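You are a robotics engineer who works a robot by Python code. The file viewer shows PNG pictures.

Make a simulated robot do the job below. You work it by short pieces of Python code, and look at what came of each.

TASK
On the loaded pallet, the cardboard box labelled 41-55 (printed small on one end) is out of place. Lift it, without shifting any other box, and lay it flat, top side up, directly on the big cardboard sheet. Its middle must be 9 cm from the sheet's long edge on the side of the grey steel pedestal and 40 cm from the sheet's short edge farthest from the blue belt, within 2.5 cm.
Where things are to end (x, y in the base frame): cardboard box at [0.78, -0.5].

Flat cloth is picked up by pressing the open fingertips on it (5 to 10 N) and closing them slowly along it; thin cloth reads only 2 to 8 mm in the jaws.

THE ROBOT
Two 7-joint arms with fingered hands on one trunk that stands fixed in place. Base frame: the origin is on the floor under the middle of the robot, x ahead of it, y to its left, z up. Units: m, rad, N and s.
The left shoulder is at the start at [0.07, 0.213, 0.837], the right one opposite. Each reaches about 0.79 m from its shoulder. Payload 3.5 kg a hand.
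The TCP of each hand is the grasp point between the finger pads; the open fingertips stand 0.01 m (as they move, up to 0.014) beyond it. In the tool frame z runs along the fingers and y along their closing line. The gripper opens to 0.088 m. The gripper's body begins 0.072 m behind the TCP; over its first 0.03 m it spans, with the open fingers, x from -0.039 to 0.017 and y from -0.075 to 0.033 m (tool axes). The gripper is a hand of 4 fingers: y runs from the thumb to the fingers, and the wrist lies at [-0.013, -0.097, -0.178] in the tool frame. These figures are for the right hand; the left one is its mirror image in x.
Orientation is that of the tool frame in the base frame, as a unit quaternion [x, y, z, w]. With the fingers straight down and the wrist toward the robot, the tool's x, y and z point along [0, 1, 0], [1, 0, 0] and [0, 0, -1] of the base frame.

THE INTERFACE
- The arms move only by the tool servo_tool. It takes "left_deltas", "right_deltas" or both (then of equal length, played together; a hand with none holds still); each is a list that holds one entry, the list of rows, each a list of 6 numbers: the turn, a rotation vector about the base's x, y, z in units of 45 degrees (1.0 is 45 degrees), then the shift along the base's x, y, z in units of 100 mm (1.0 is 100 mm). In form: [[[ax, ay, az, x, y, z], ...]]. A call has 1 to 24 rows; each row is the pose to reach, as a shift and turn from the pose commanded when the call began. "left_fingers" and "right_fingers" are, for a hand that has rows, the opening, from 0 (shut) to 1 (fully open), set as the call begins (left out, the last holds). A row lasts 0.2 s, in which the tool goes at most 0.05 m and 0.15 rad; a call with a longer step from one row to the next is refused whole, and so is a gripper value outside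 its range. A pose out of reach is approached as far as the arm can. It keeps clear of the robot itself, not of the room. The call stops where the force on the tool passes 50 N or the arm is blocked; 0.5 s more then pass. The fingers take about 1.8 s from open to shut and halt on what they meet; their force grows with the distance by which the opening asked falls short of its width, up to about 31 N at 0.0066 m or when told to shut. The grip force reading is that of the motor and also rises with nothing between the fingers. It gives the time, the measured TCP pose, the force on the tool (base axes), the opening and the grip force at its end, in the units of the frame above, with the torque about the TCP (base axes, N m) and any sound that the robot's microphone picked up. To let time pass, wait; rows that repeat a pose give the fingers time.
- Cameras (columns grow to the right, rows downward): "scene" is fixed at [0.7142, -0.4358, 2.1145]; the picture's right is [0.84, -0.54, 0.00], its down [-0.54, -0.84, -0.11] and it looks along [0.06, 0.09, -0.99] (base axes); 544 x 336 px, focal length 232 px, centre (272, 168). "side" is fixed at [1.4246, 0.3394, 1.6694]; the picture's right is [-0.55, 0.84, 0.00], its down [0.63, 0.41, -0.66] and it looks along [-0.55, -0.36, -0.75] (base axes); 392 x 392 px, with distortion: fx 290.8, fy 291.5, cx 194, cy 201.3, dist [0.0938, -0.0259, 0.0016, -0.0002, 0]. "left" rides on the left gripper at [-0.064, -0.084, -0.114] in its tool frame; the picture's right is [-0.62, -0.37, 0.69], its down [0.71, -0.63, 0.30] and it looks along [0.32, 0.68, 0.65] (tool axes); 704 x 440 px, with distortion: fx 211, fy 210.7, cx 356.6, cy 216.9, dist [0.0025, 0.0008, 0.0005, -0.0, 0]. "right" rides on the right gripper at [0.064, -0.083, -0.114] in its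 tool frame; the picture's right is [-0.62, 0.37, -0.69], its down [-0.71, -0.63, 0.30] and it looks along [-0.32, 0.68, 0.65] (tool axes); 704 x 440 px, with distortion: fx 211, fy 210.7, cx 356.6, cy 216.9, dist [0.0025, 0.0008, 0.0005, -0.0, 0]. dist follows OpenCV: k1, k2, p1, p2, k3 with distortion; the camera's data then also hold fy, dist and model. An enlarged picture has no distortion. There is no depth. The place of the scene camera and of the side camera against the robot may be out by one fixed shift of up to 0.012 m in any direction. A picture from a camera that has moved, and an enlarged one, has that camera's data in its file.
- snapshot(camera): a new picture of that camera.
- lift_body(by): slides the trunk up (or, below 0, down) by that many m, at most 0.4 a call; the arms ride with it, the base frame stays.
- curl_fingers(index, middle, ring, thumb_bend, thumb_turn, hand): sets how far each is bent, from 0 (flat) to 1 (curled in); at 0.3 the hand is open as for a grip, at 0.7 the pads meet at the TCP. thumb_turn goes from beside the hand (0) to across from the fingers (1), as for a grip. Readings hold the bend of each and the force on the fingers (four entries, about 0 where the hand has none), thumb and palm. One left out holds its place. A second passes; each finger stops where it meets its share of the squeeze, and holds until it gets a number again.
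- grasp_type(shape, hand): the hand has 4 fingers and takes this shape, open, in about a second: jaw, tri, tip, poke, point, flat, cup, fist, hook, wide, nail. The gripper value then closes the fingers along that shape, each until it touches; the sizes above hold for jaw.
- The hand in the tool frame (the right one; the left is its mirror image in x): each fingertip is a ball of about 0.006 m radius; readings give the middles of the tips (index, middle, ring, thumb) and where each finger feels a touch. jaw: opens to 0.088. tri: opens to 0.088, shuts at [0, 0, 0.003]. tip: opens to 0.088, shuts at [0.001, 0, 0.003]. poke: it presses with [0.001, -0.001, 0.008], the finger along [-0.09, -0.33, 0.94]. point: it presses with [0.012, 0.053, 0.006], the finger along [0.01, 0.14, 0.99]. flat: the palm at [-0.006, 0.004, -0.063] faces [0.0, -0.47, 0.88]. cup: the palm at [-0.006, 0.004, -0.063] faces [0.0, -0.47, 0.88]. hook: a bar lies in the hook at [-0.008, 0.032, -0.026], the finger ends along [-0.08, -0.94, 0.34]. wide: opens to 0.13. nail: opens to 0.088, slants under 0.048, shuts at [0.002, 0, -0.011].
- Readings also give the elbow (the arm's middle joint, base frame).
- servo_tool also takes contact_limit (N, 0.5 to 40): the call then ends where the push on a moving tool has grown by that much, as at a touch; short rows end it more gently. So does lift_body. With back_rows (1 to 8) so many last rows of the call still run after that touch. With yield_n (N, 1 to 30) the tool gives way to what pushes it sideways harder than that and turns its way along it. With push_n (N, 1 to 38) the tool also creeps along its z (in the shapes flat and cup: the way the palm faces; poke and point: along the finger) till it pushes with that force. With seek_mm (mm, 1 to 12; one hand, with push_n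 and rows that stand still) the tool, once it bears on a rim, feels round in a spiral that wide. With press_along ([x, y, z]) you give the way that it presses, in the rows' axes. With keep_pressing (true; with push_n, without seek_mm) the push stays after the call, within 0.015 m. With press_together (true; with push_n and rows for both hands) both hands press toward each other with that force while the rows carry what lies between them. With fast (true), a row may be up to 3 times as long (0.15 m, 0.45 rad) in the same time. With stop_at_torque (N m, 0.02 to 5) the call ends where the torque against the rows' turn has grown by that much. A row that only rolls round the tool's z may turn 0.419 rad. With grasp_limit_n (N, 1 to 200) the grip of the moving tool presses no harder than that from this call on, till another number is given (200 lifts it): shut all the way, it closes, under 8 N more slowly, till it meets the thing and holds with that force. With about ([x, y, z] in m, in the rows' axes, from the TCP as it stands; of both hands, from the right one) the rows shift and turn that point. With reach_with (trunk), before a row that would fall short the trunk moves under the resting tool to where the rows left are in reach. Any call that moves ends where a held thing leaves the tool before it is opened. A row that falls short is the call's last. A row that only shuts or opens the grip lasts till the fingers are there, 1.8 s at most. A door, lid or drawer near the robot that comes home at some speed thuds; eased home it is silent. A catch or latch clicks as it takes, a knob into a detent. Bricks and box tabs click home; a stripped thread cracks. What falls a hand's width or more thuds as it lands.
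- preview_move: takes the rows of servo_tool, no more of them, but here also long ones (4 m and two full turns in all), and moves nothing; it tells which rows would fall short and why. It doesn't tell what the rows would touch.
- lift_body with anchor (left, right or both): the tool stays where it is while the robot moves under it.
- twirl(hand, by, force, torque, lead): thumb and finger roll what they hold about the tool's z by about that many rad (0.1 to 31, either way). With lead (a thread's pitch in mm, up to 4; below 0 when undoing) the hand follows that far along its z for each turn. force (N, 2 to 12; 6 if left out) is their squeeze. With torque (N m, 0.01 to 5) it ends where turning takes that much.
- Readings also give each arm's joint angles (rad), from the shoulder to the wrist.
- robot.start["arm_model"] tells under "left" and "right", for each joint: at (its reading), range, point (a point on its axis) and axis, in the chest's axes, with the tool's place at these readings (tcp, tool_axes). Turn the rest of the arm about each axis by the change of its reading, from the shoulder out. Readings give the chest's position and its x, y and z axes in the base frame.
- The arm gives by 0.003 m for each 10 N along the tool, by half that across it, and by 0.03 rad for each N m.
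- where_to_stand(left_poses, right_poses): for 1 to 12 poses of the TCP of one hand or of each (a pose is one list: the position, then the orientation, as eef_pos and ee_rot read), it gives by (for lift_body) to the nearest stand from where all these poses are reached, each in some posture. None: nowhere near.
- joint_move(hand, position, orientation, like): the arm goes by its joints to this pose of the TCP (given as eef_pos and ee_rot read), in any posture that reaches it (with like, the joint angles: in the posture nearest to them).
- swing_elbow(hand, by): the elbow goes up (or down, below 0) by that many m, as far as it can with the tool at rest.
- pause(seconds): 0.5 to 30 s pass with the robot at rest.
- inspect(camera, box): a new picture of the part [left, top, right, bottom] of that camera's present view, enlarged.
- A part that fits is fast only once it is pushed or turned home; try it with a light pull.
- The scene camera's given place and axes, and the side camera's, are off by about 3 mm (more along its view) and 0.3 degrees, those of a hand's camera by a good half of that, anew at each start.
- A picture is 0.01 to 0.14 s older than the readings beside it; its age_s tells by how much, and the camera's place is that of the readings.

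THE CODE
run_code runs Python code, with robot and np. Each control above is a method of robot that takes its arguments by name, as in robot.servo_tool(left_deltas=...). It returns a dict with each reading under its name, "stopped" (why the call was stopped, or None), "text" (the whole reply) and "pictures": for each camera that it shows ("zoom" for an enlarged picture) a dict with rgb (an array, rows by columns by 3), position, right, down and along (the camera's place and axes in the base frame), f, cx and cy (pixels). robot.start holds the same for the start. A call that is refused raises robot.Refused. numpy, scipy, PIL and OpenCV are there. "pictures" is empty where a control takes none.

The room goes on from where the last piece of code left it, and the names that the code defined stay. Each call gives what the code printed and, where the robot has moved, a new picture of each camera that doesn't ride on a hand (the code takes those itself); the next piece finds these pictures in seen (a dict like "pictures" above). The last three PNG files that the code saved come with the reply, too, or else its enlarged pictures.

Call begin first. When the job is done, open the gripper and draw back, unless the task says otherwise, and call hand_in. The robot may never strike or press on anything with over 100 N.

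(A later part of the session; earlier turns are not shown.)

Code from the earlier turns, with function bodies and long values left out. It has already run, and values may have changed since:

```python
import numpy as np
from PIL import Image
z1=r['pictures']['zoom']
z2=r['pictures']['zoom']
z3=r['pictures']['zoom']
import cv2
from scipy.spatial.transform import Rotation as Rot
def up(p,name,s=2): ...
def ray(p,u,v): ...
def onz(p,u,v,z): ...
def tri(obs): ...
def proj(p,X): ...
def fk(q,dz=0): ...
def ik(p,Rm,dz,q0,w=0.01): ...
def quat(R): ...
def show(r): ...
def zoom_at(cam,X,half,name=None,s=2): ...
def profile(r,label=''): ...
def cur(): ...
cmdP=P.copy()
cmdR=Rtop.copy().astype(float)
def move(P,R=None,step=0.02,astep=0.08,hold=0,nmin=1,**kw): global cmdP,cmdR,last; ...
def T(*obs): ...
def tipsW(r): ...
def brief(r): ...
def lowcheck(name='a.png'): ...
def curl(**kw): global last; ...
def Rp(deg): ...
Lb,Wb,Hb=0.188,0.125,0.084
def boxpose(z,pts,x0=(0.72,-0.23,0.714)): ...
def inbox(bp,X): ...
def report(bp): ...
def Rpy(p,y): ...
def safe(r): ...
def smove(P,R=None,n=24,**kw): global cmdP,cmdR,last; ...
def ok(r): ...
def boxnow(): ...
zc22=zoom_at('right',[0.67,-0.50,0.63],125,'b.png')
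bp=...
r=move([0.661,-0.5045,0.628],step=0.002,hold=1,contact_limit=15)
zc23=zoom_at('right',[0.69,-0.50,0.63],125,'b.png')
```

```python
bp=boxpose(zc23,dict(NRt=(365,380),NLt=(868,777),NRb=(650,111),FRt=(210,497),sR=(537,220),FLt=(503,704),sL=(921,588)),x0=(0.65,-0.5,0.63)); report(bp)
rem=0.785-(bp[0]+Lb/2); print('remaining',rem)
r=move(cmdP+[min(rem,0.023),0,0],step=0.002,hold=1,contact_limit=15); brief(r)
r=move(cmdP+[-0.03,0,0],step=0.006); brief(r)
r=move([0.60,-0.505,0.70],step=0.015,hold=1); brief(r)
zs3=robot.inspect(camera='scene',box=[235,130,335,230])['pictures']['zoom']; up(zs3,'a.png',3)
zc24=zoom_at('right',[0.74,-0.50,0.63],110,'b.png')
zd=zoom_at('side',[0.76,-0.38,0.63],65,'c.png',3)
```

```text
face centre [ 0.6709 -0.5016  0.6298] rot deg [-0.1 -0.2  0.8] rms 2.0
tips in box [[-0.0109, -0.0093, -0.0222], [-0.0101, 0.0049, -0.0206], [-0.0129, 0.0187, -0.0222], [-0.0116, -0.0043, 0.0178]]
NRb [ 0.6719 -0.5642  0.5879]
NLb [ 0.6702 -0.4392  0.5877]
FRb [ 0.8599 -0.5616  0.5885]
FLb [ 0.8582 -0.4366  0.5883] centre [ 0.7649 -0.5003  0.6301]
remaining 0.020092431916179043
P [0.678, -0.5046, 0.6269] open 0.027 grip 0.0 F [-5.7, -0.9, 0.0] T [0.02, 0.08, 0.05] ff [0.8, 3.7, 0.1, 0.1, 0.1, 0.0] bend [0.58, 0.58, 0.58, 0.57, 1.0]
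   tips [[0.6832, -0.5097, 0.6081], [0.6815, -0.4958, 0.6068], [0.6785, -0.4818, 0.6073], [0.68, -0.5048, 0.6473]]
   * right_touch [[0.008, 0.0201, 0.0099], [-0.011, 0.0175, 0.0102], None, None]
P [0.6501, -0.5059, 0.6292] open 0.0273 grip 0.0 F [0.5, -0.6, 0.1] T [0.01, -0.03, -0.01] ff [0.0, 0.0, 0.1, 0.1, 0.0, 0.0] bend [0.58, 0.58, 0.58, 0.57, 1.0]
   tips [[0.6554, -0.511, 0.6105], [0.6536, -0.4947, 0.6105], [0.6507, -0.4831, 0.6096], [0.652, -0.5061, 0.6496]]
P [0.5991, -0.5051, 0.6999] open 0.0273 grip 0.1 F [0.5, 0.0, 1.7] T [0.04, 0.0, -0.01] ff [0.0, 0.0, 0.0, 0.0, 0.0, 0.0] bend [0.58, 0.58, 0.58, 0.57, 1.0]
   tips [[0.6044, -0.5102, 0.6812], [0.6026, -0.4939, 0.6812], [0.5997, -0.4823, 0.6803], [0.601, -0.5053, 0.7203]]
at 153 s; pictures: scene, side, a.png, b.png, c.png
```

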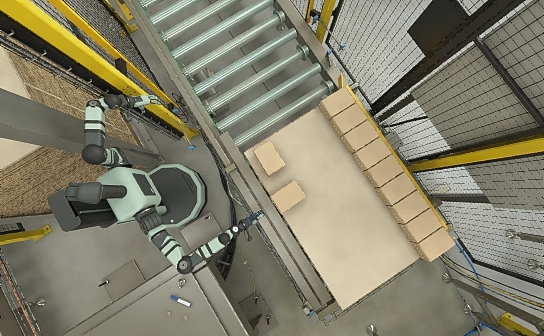

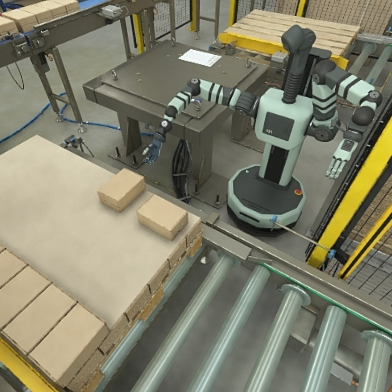

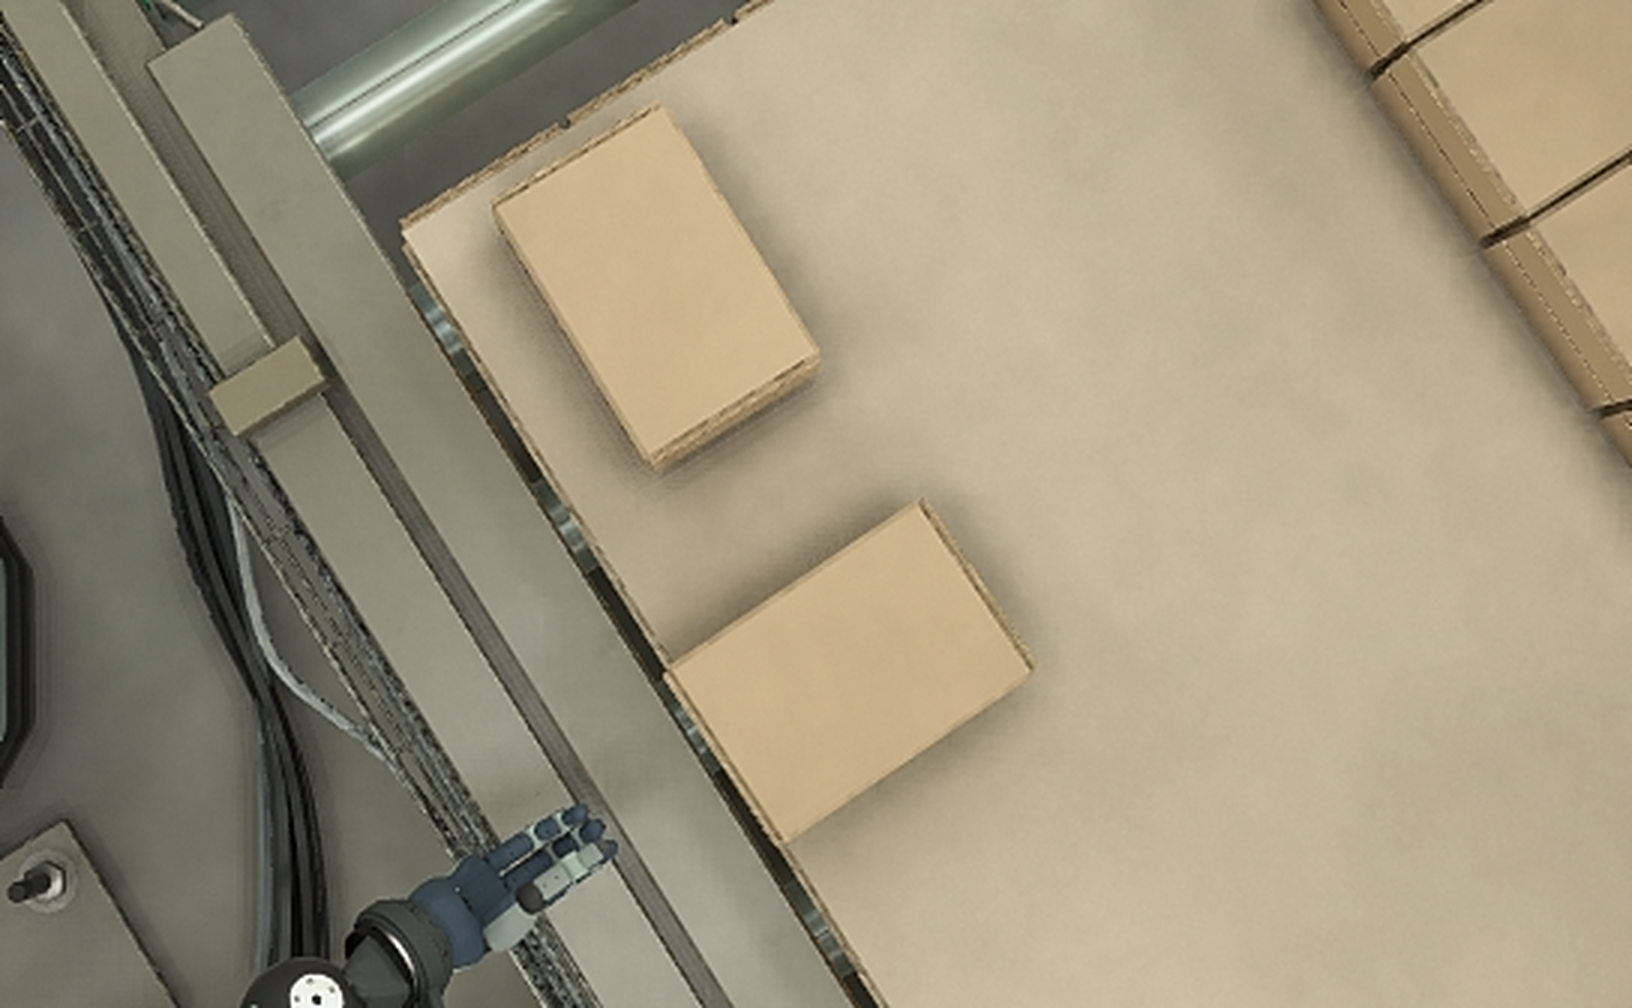

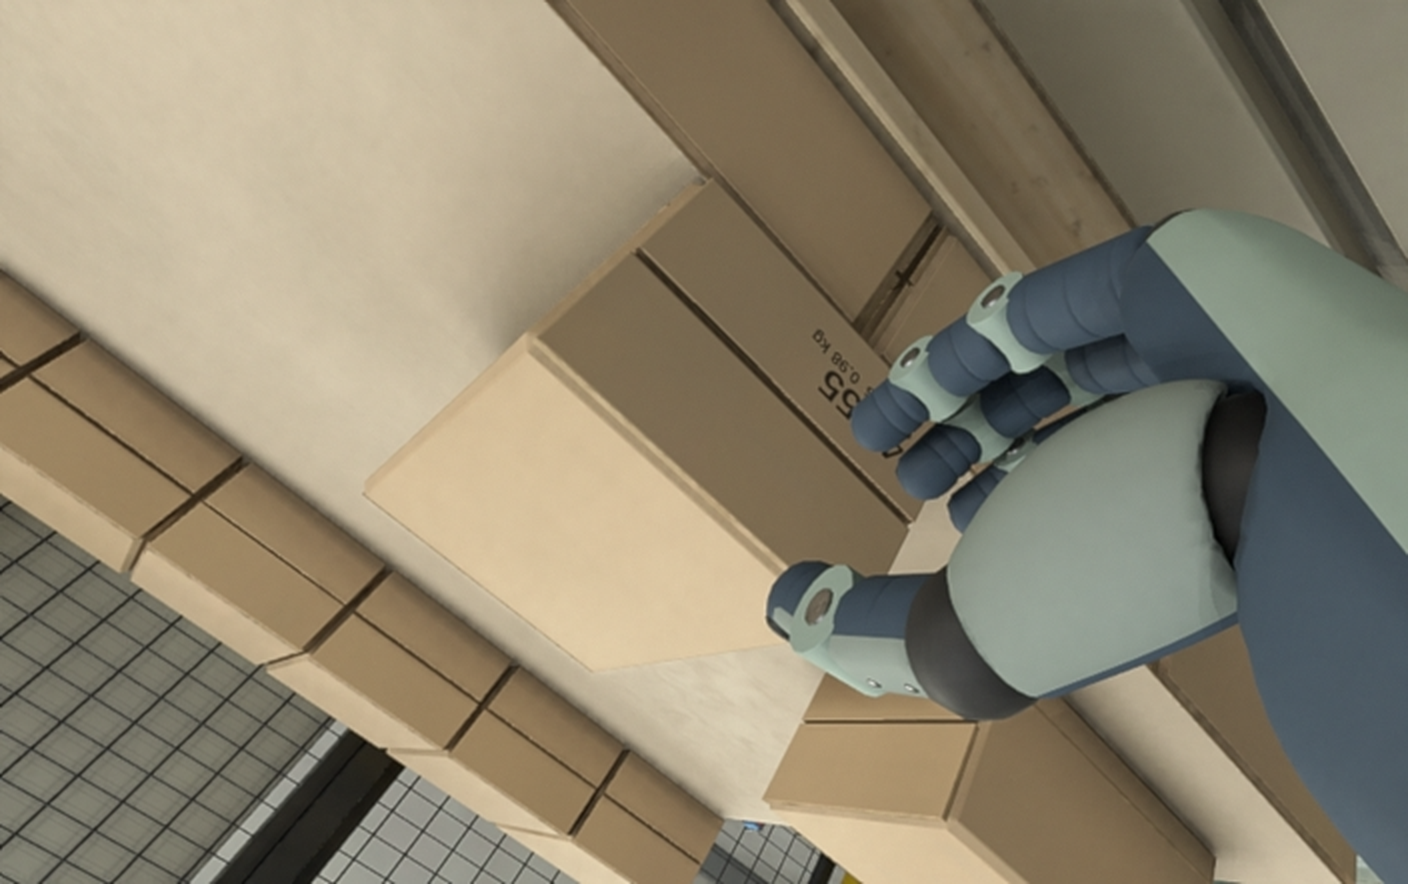

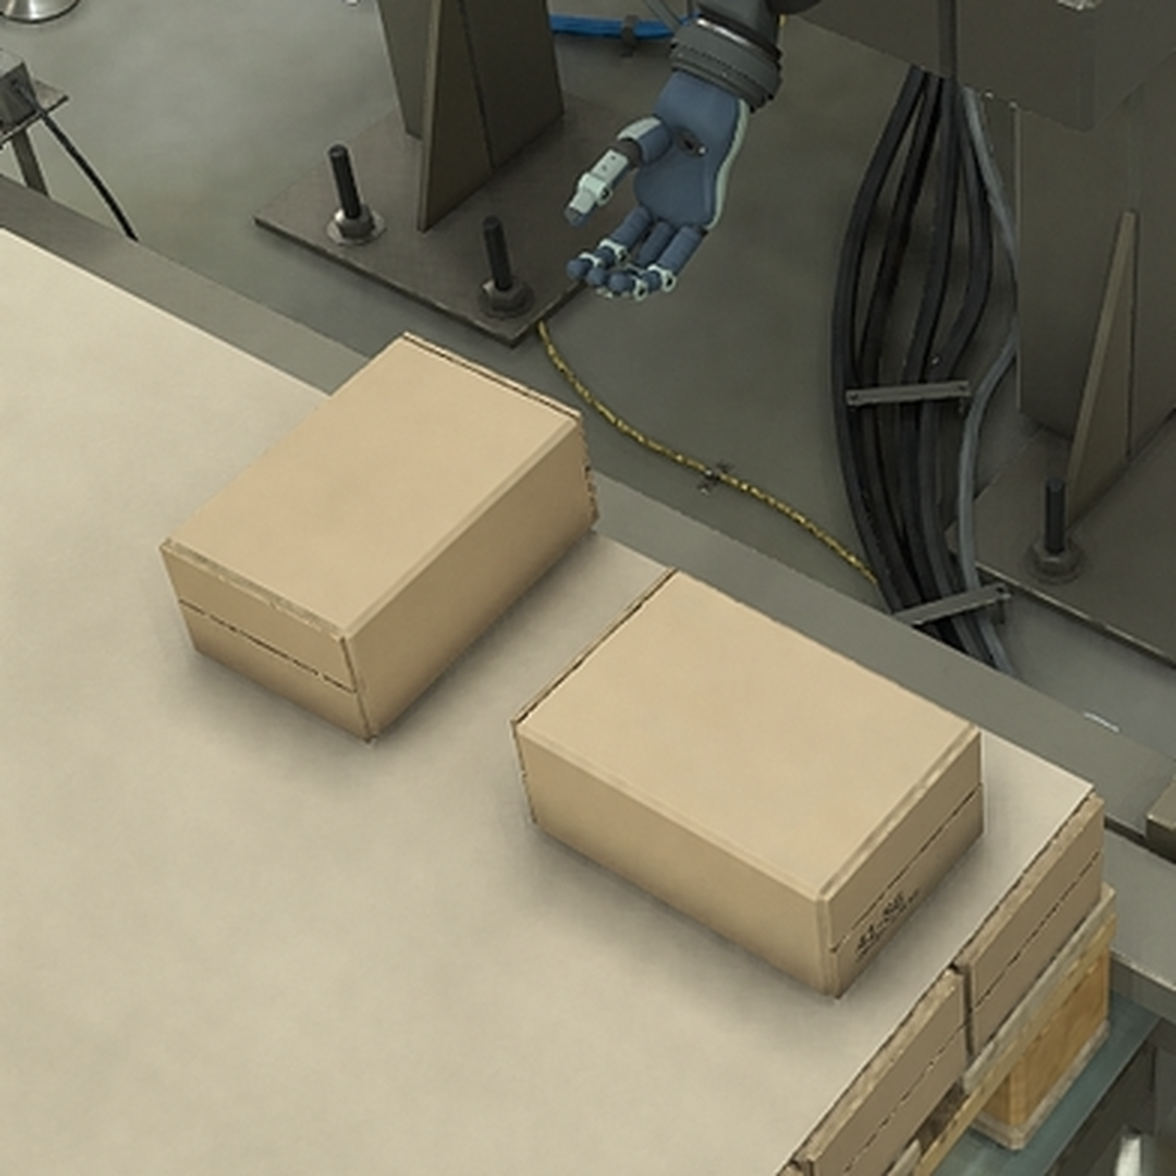

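```python
S=lambda u,v,z: onz(zs3,u/3,v/3,z)
c=np.mean([S(665,675,.67),S(922,499,.67),S(1034,668,.67),S(783,843,.67)],0)
k=S(405,233,.586); e=S(888,1005,.586); s=S(775,3,.586)
dist=lambda p,a,b: abs(np.cross((b-a)[:2],(p-a)[:2]))/np.linalg.norm((b-a)[:2])
print('scene: centre',c,'corner',k,'long',dist(c,k,e),'short',dist(c,k,s))
bp=boxpose(zc24,dict(NRt=(535,337),NRb=(712,179),FRt=(363,492),sR=(637,250),FLt=(594,672),sL=(911,523)),x0=(0.69,-0.5,0.63)); report(bp)
# other box, start vs now, same zoom
zs4=robot.inspect(camera='scene',box=[230,120,310,200])['pictures']['zoom']
g=lambda z: cv2.cvtColor(z['rgb'],cv2.COLOR_RGB2GRAY).astype(np.float32)
a,b=g(z2),g(zs4)
for nm,(x0,y0,x1,y1) in [('FL',(258,80,276,93)),('NL',(192,120,206,133)),('NR',(258,231,278,245)),('FR',(328,186,342,203))]:
    m=cv2.matchTemplate(b[y0-6:y1+6,x0-6:x1+6],a[y0:y1,x0:x1],cv2.TM_CCOEFF_NORMED); j,i=np.unravel_index(m.argmax(),m.shape)
    u,v=(x0+x1)/2,(y0+y1)/2
    print(nm,m.max().round(2),(onz(z2,u+i-6,v+j-6,.67)-onz(z2,u,v,.67)).round(4))
r=move([0.56,-0.47,0.80],step=0.015,hold=3,right_fingers=1.0); brief(r)
z7=robot.inspect(camera='scene',box=[200,60,480,336])['pictures']['zoom']
up({'rgb':np.hstack([z3['rgb'][:,130:460],z7['rgb'][:,130:460]])},'a.png',2)
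```

```text
scene: centre [ 0.7884 -0.5094  0.67  ] corner [ 0.7002 -0.1129  0.586 ] long 0.09046421134279439 short 0.396191530471113
face centre [ 0.6936 -0.502   0.6262] rot deg [-0.  -0.7  1.2] rms 1.4
tips in box [[-0.0886, -0.0064, 0.0561], [-0.0901, 0.0099, 0.0562], [-0.0927, 0.0216, 0.0553], [-0.0914, -0.0014, 0.0953]]
NRb [ 0.6954 -0.5645  0.5843]
NLb [ 0.6928 -0.4395  0.5842]
FRb [ 0.8834 -0.5606  0.5867]
FLb [ 0.8808 -0.4356  0.5866] centre [ 0.7875 -0.5     0.6275]
FL 0.63 [ 0.0101 -0.001   0.    ]
NL 0.62 [-0.0125 -0.0029  0.    ]
NR 0.52 [ 0.0035 -0.0111  0.    ]
FR 0.56 [-0.0024 -0.0092  0.    ]
P [0.5589, -0.47, 0.8006] open 0.0824 grip 0.0 F [-0.28, 0.06, 0.18] T [0.0, 0.0, 0.01] ff [0.0, 0.0, 0.1, 0.0, 0.0, 0.0] bend [0.31, 0.3, 0.3, 0.33, 0.98]
   tips [[0.5636, -0.4745, 0.753], [0.5627, -0.46, 0.7504], [0.5602, -0.4463, 0.7494], [0.5596, -0.4698, 0.8504]]
at 155 s; pictures: scene, side, a.png
```

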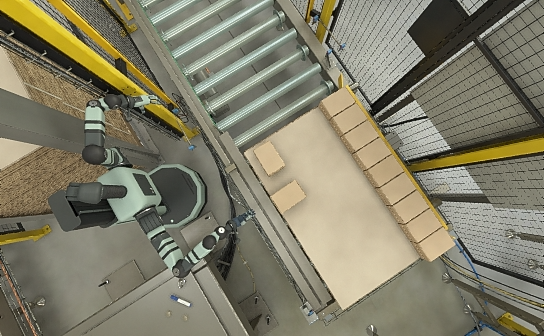

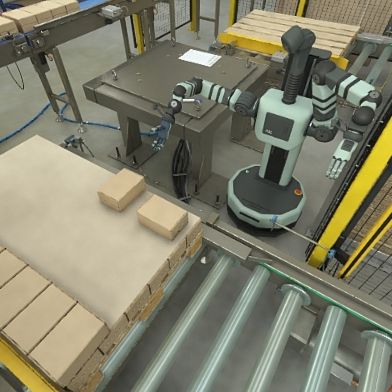

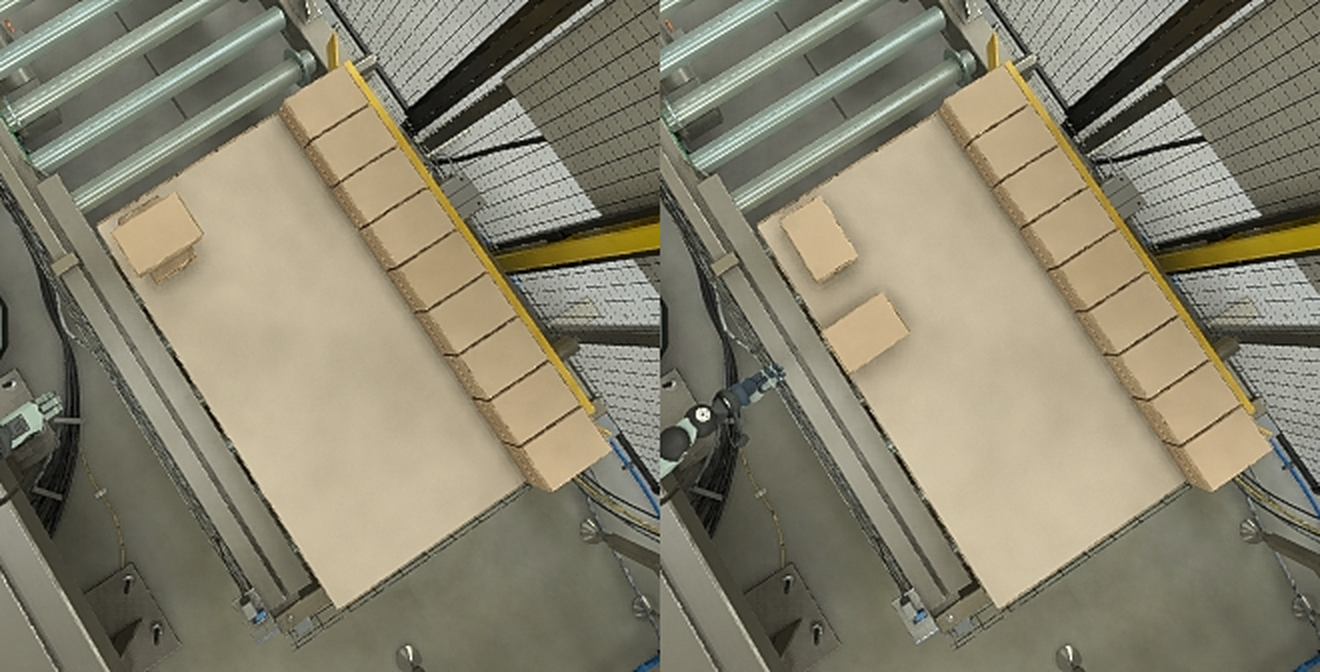

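```python
zs4=robot.inspect(camera='scene',box=[230,120,310,200])['pictures']['zoom']
ims=[]
for z in (z2,zs4):
    im=cv2.resize(np.ascontiguousarray(z['rgb'][70:255,180:355]),None,fx=4,fy=4,interpolation=cv2.INTER_CUBIC)
    for u,v in [(198,128),(268,86),(268,239),(335,197)]:
        cv2.drawMarker(im,((u-180)*4,(v-70)*4),(255,0,0),cv2.MARKER_CROSS,16,1)
    ims.append(im)
Image.fromarray(np.hstack(ims)).save('a.png')
print('mm per shown px',1000*np.linalg.norm(onz(z2,268,160,.67)-onz(z2,269,160,.67))/4)
lowcheck('b.png');
```

```text
mm per shown px 0.3749951459892597
label56 -3.09 2.74 0.901 shift [ 0.0045 -0.0007  0.    ]
layer 0.17 0.35 0.936 shift [0.0003 0.0004 0.    ]
at 155 s; pictures: a.png, b.png
```

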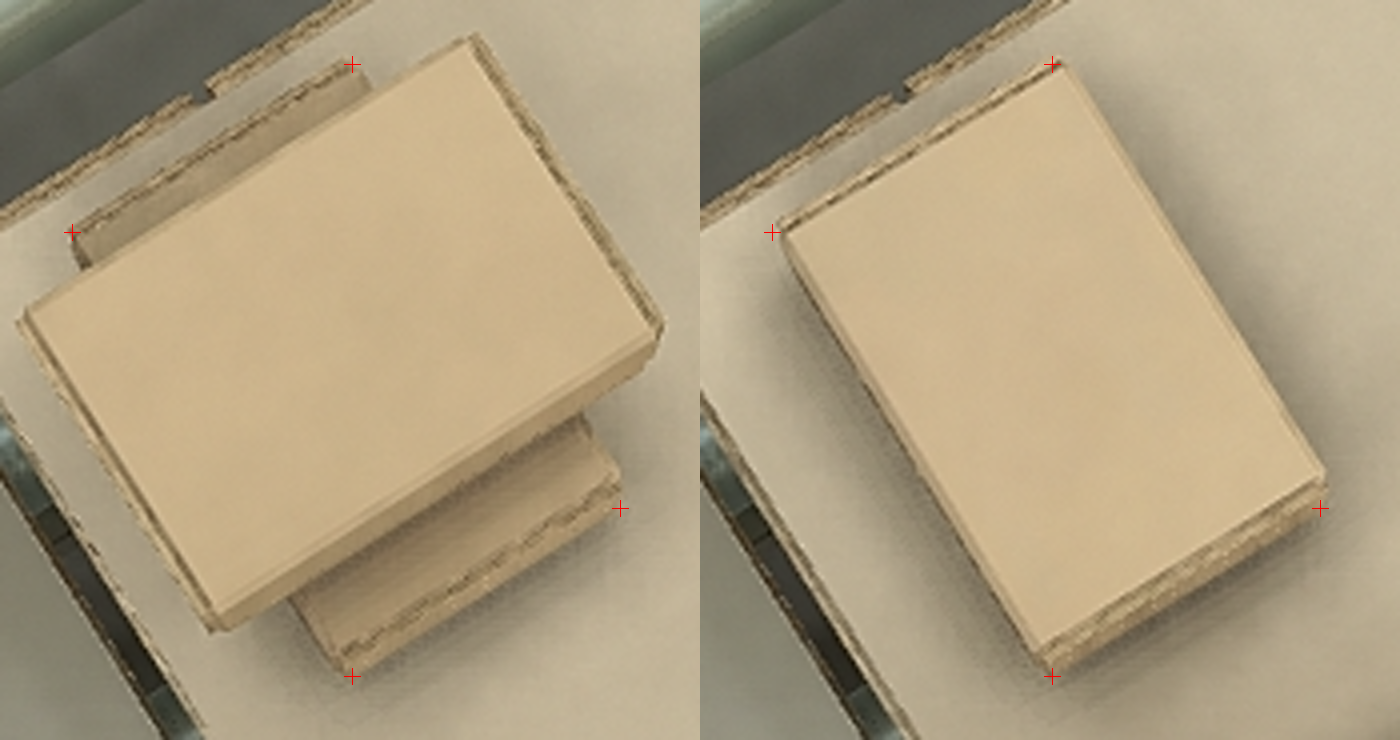

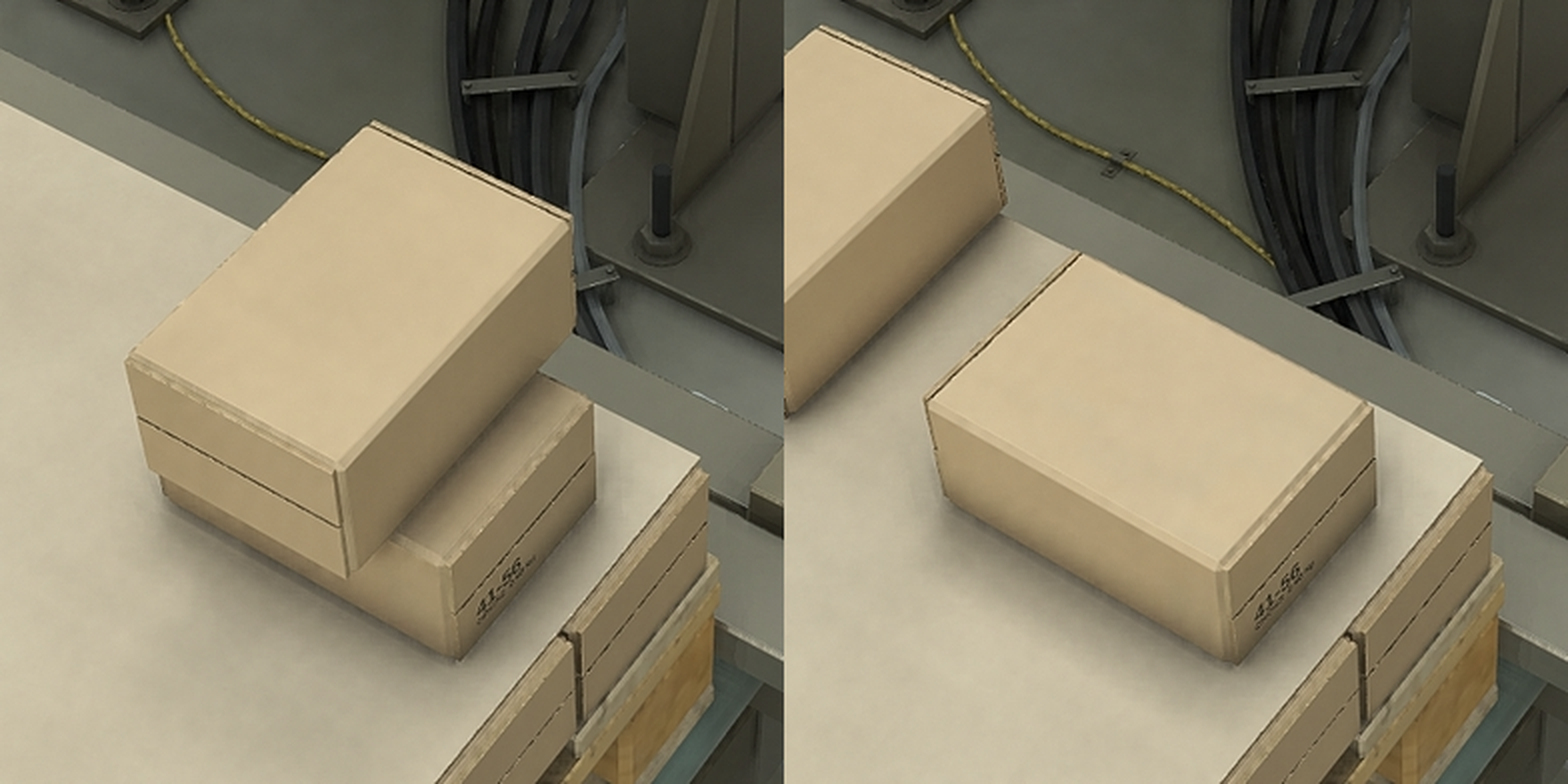

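```python
z=robot.inspect(camera='side',box=[120,165,210,255])['pictures']['zoom']
ims=[]
for q_ in (z1,z):
    im=cv2.resize(np.ascontiguousarray(q_['rgb'][205:265,315:375]),None,fx=10,fy=10,interpolation=cv2.INTER_CUBIC)
    cv2.drawMarker(im,(345,235),(255,0,0),cv2.MARKER_CROSS,20,1); ims.append(im)
Image.fromarray(np.hstack(ims)).save('a.png')
print('mm per shown px',1000*np.linalg.norm(onz(z1,350,229,.586)-onz(z1,350,230,.586))/10)
```

```text
mm per shown px 0.13788686451525137
at 155 s; pictures: a.png
```

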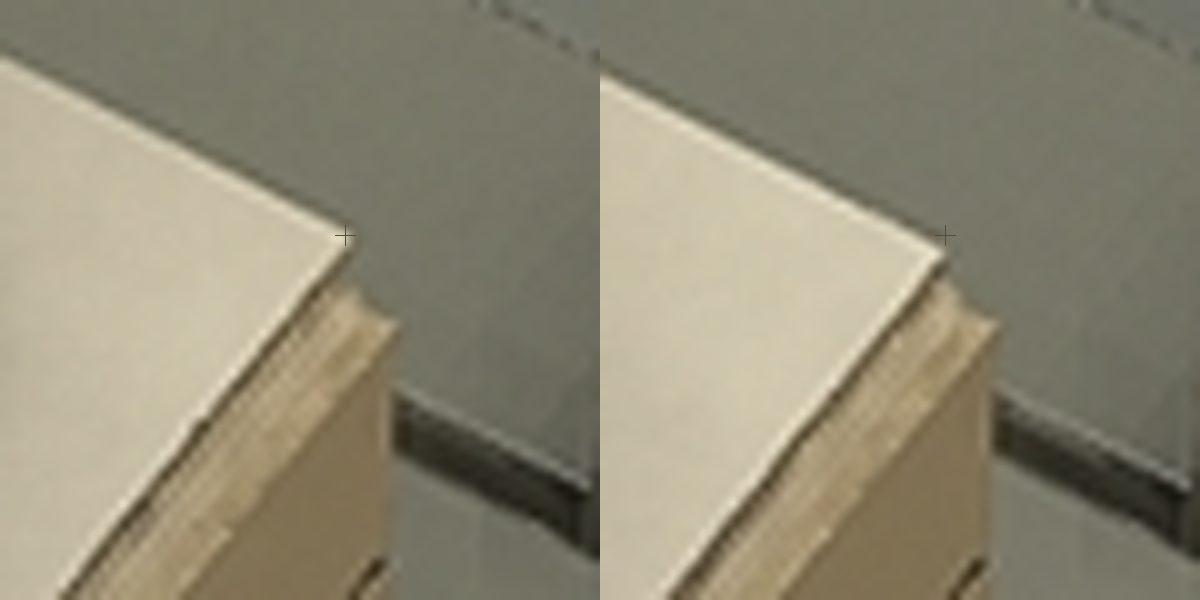

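Request:
hand_in()

```text
Handed in.
```

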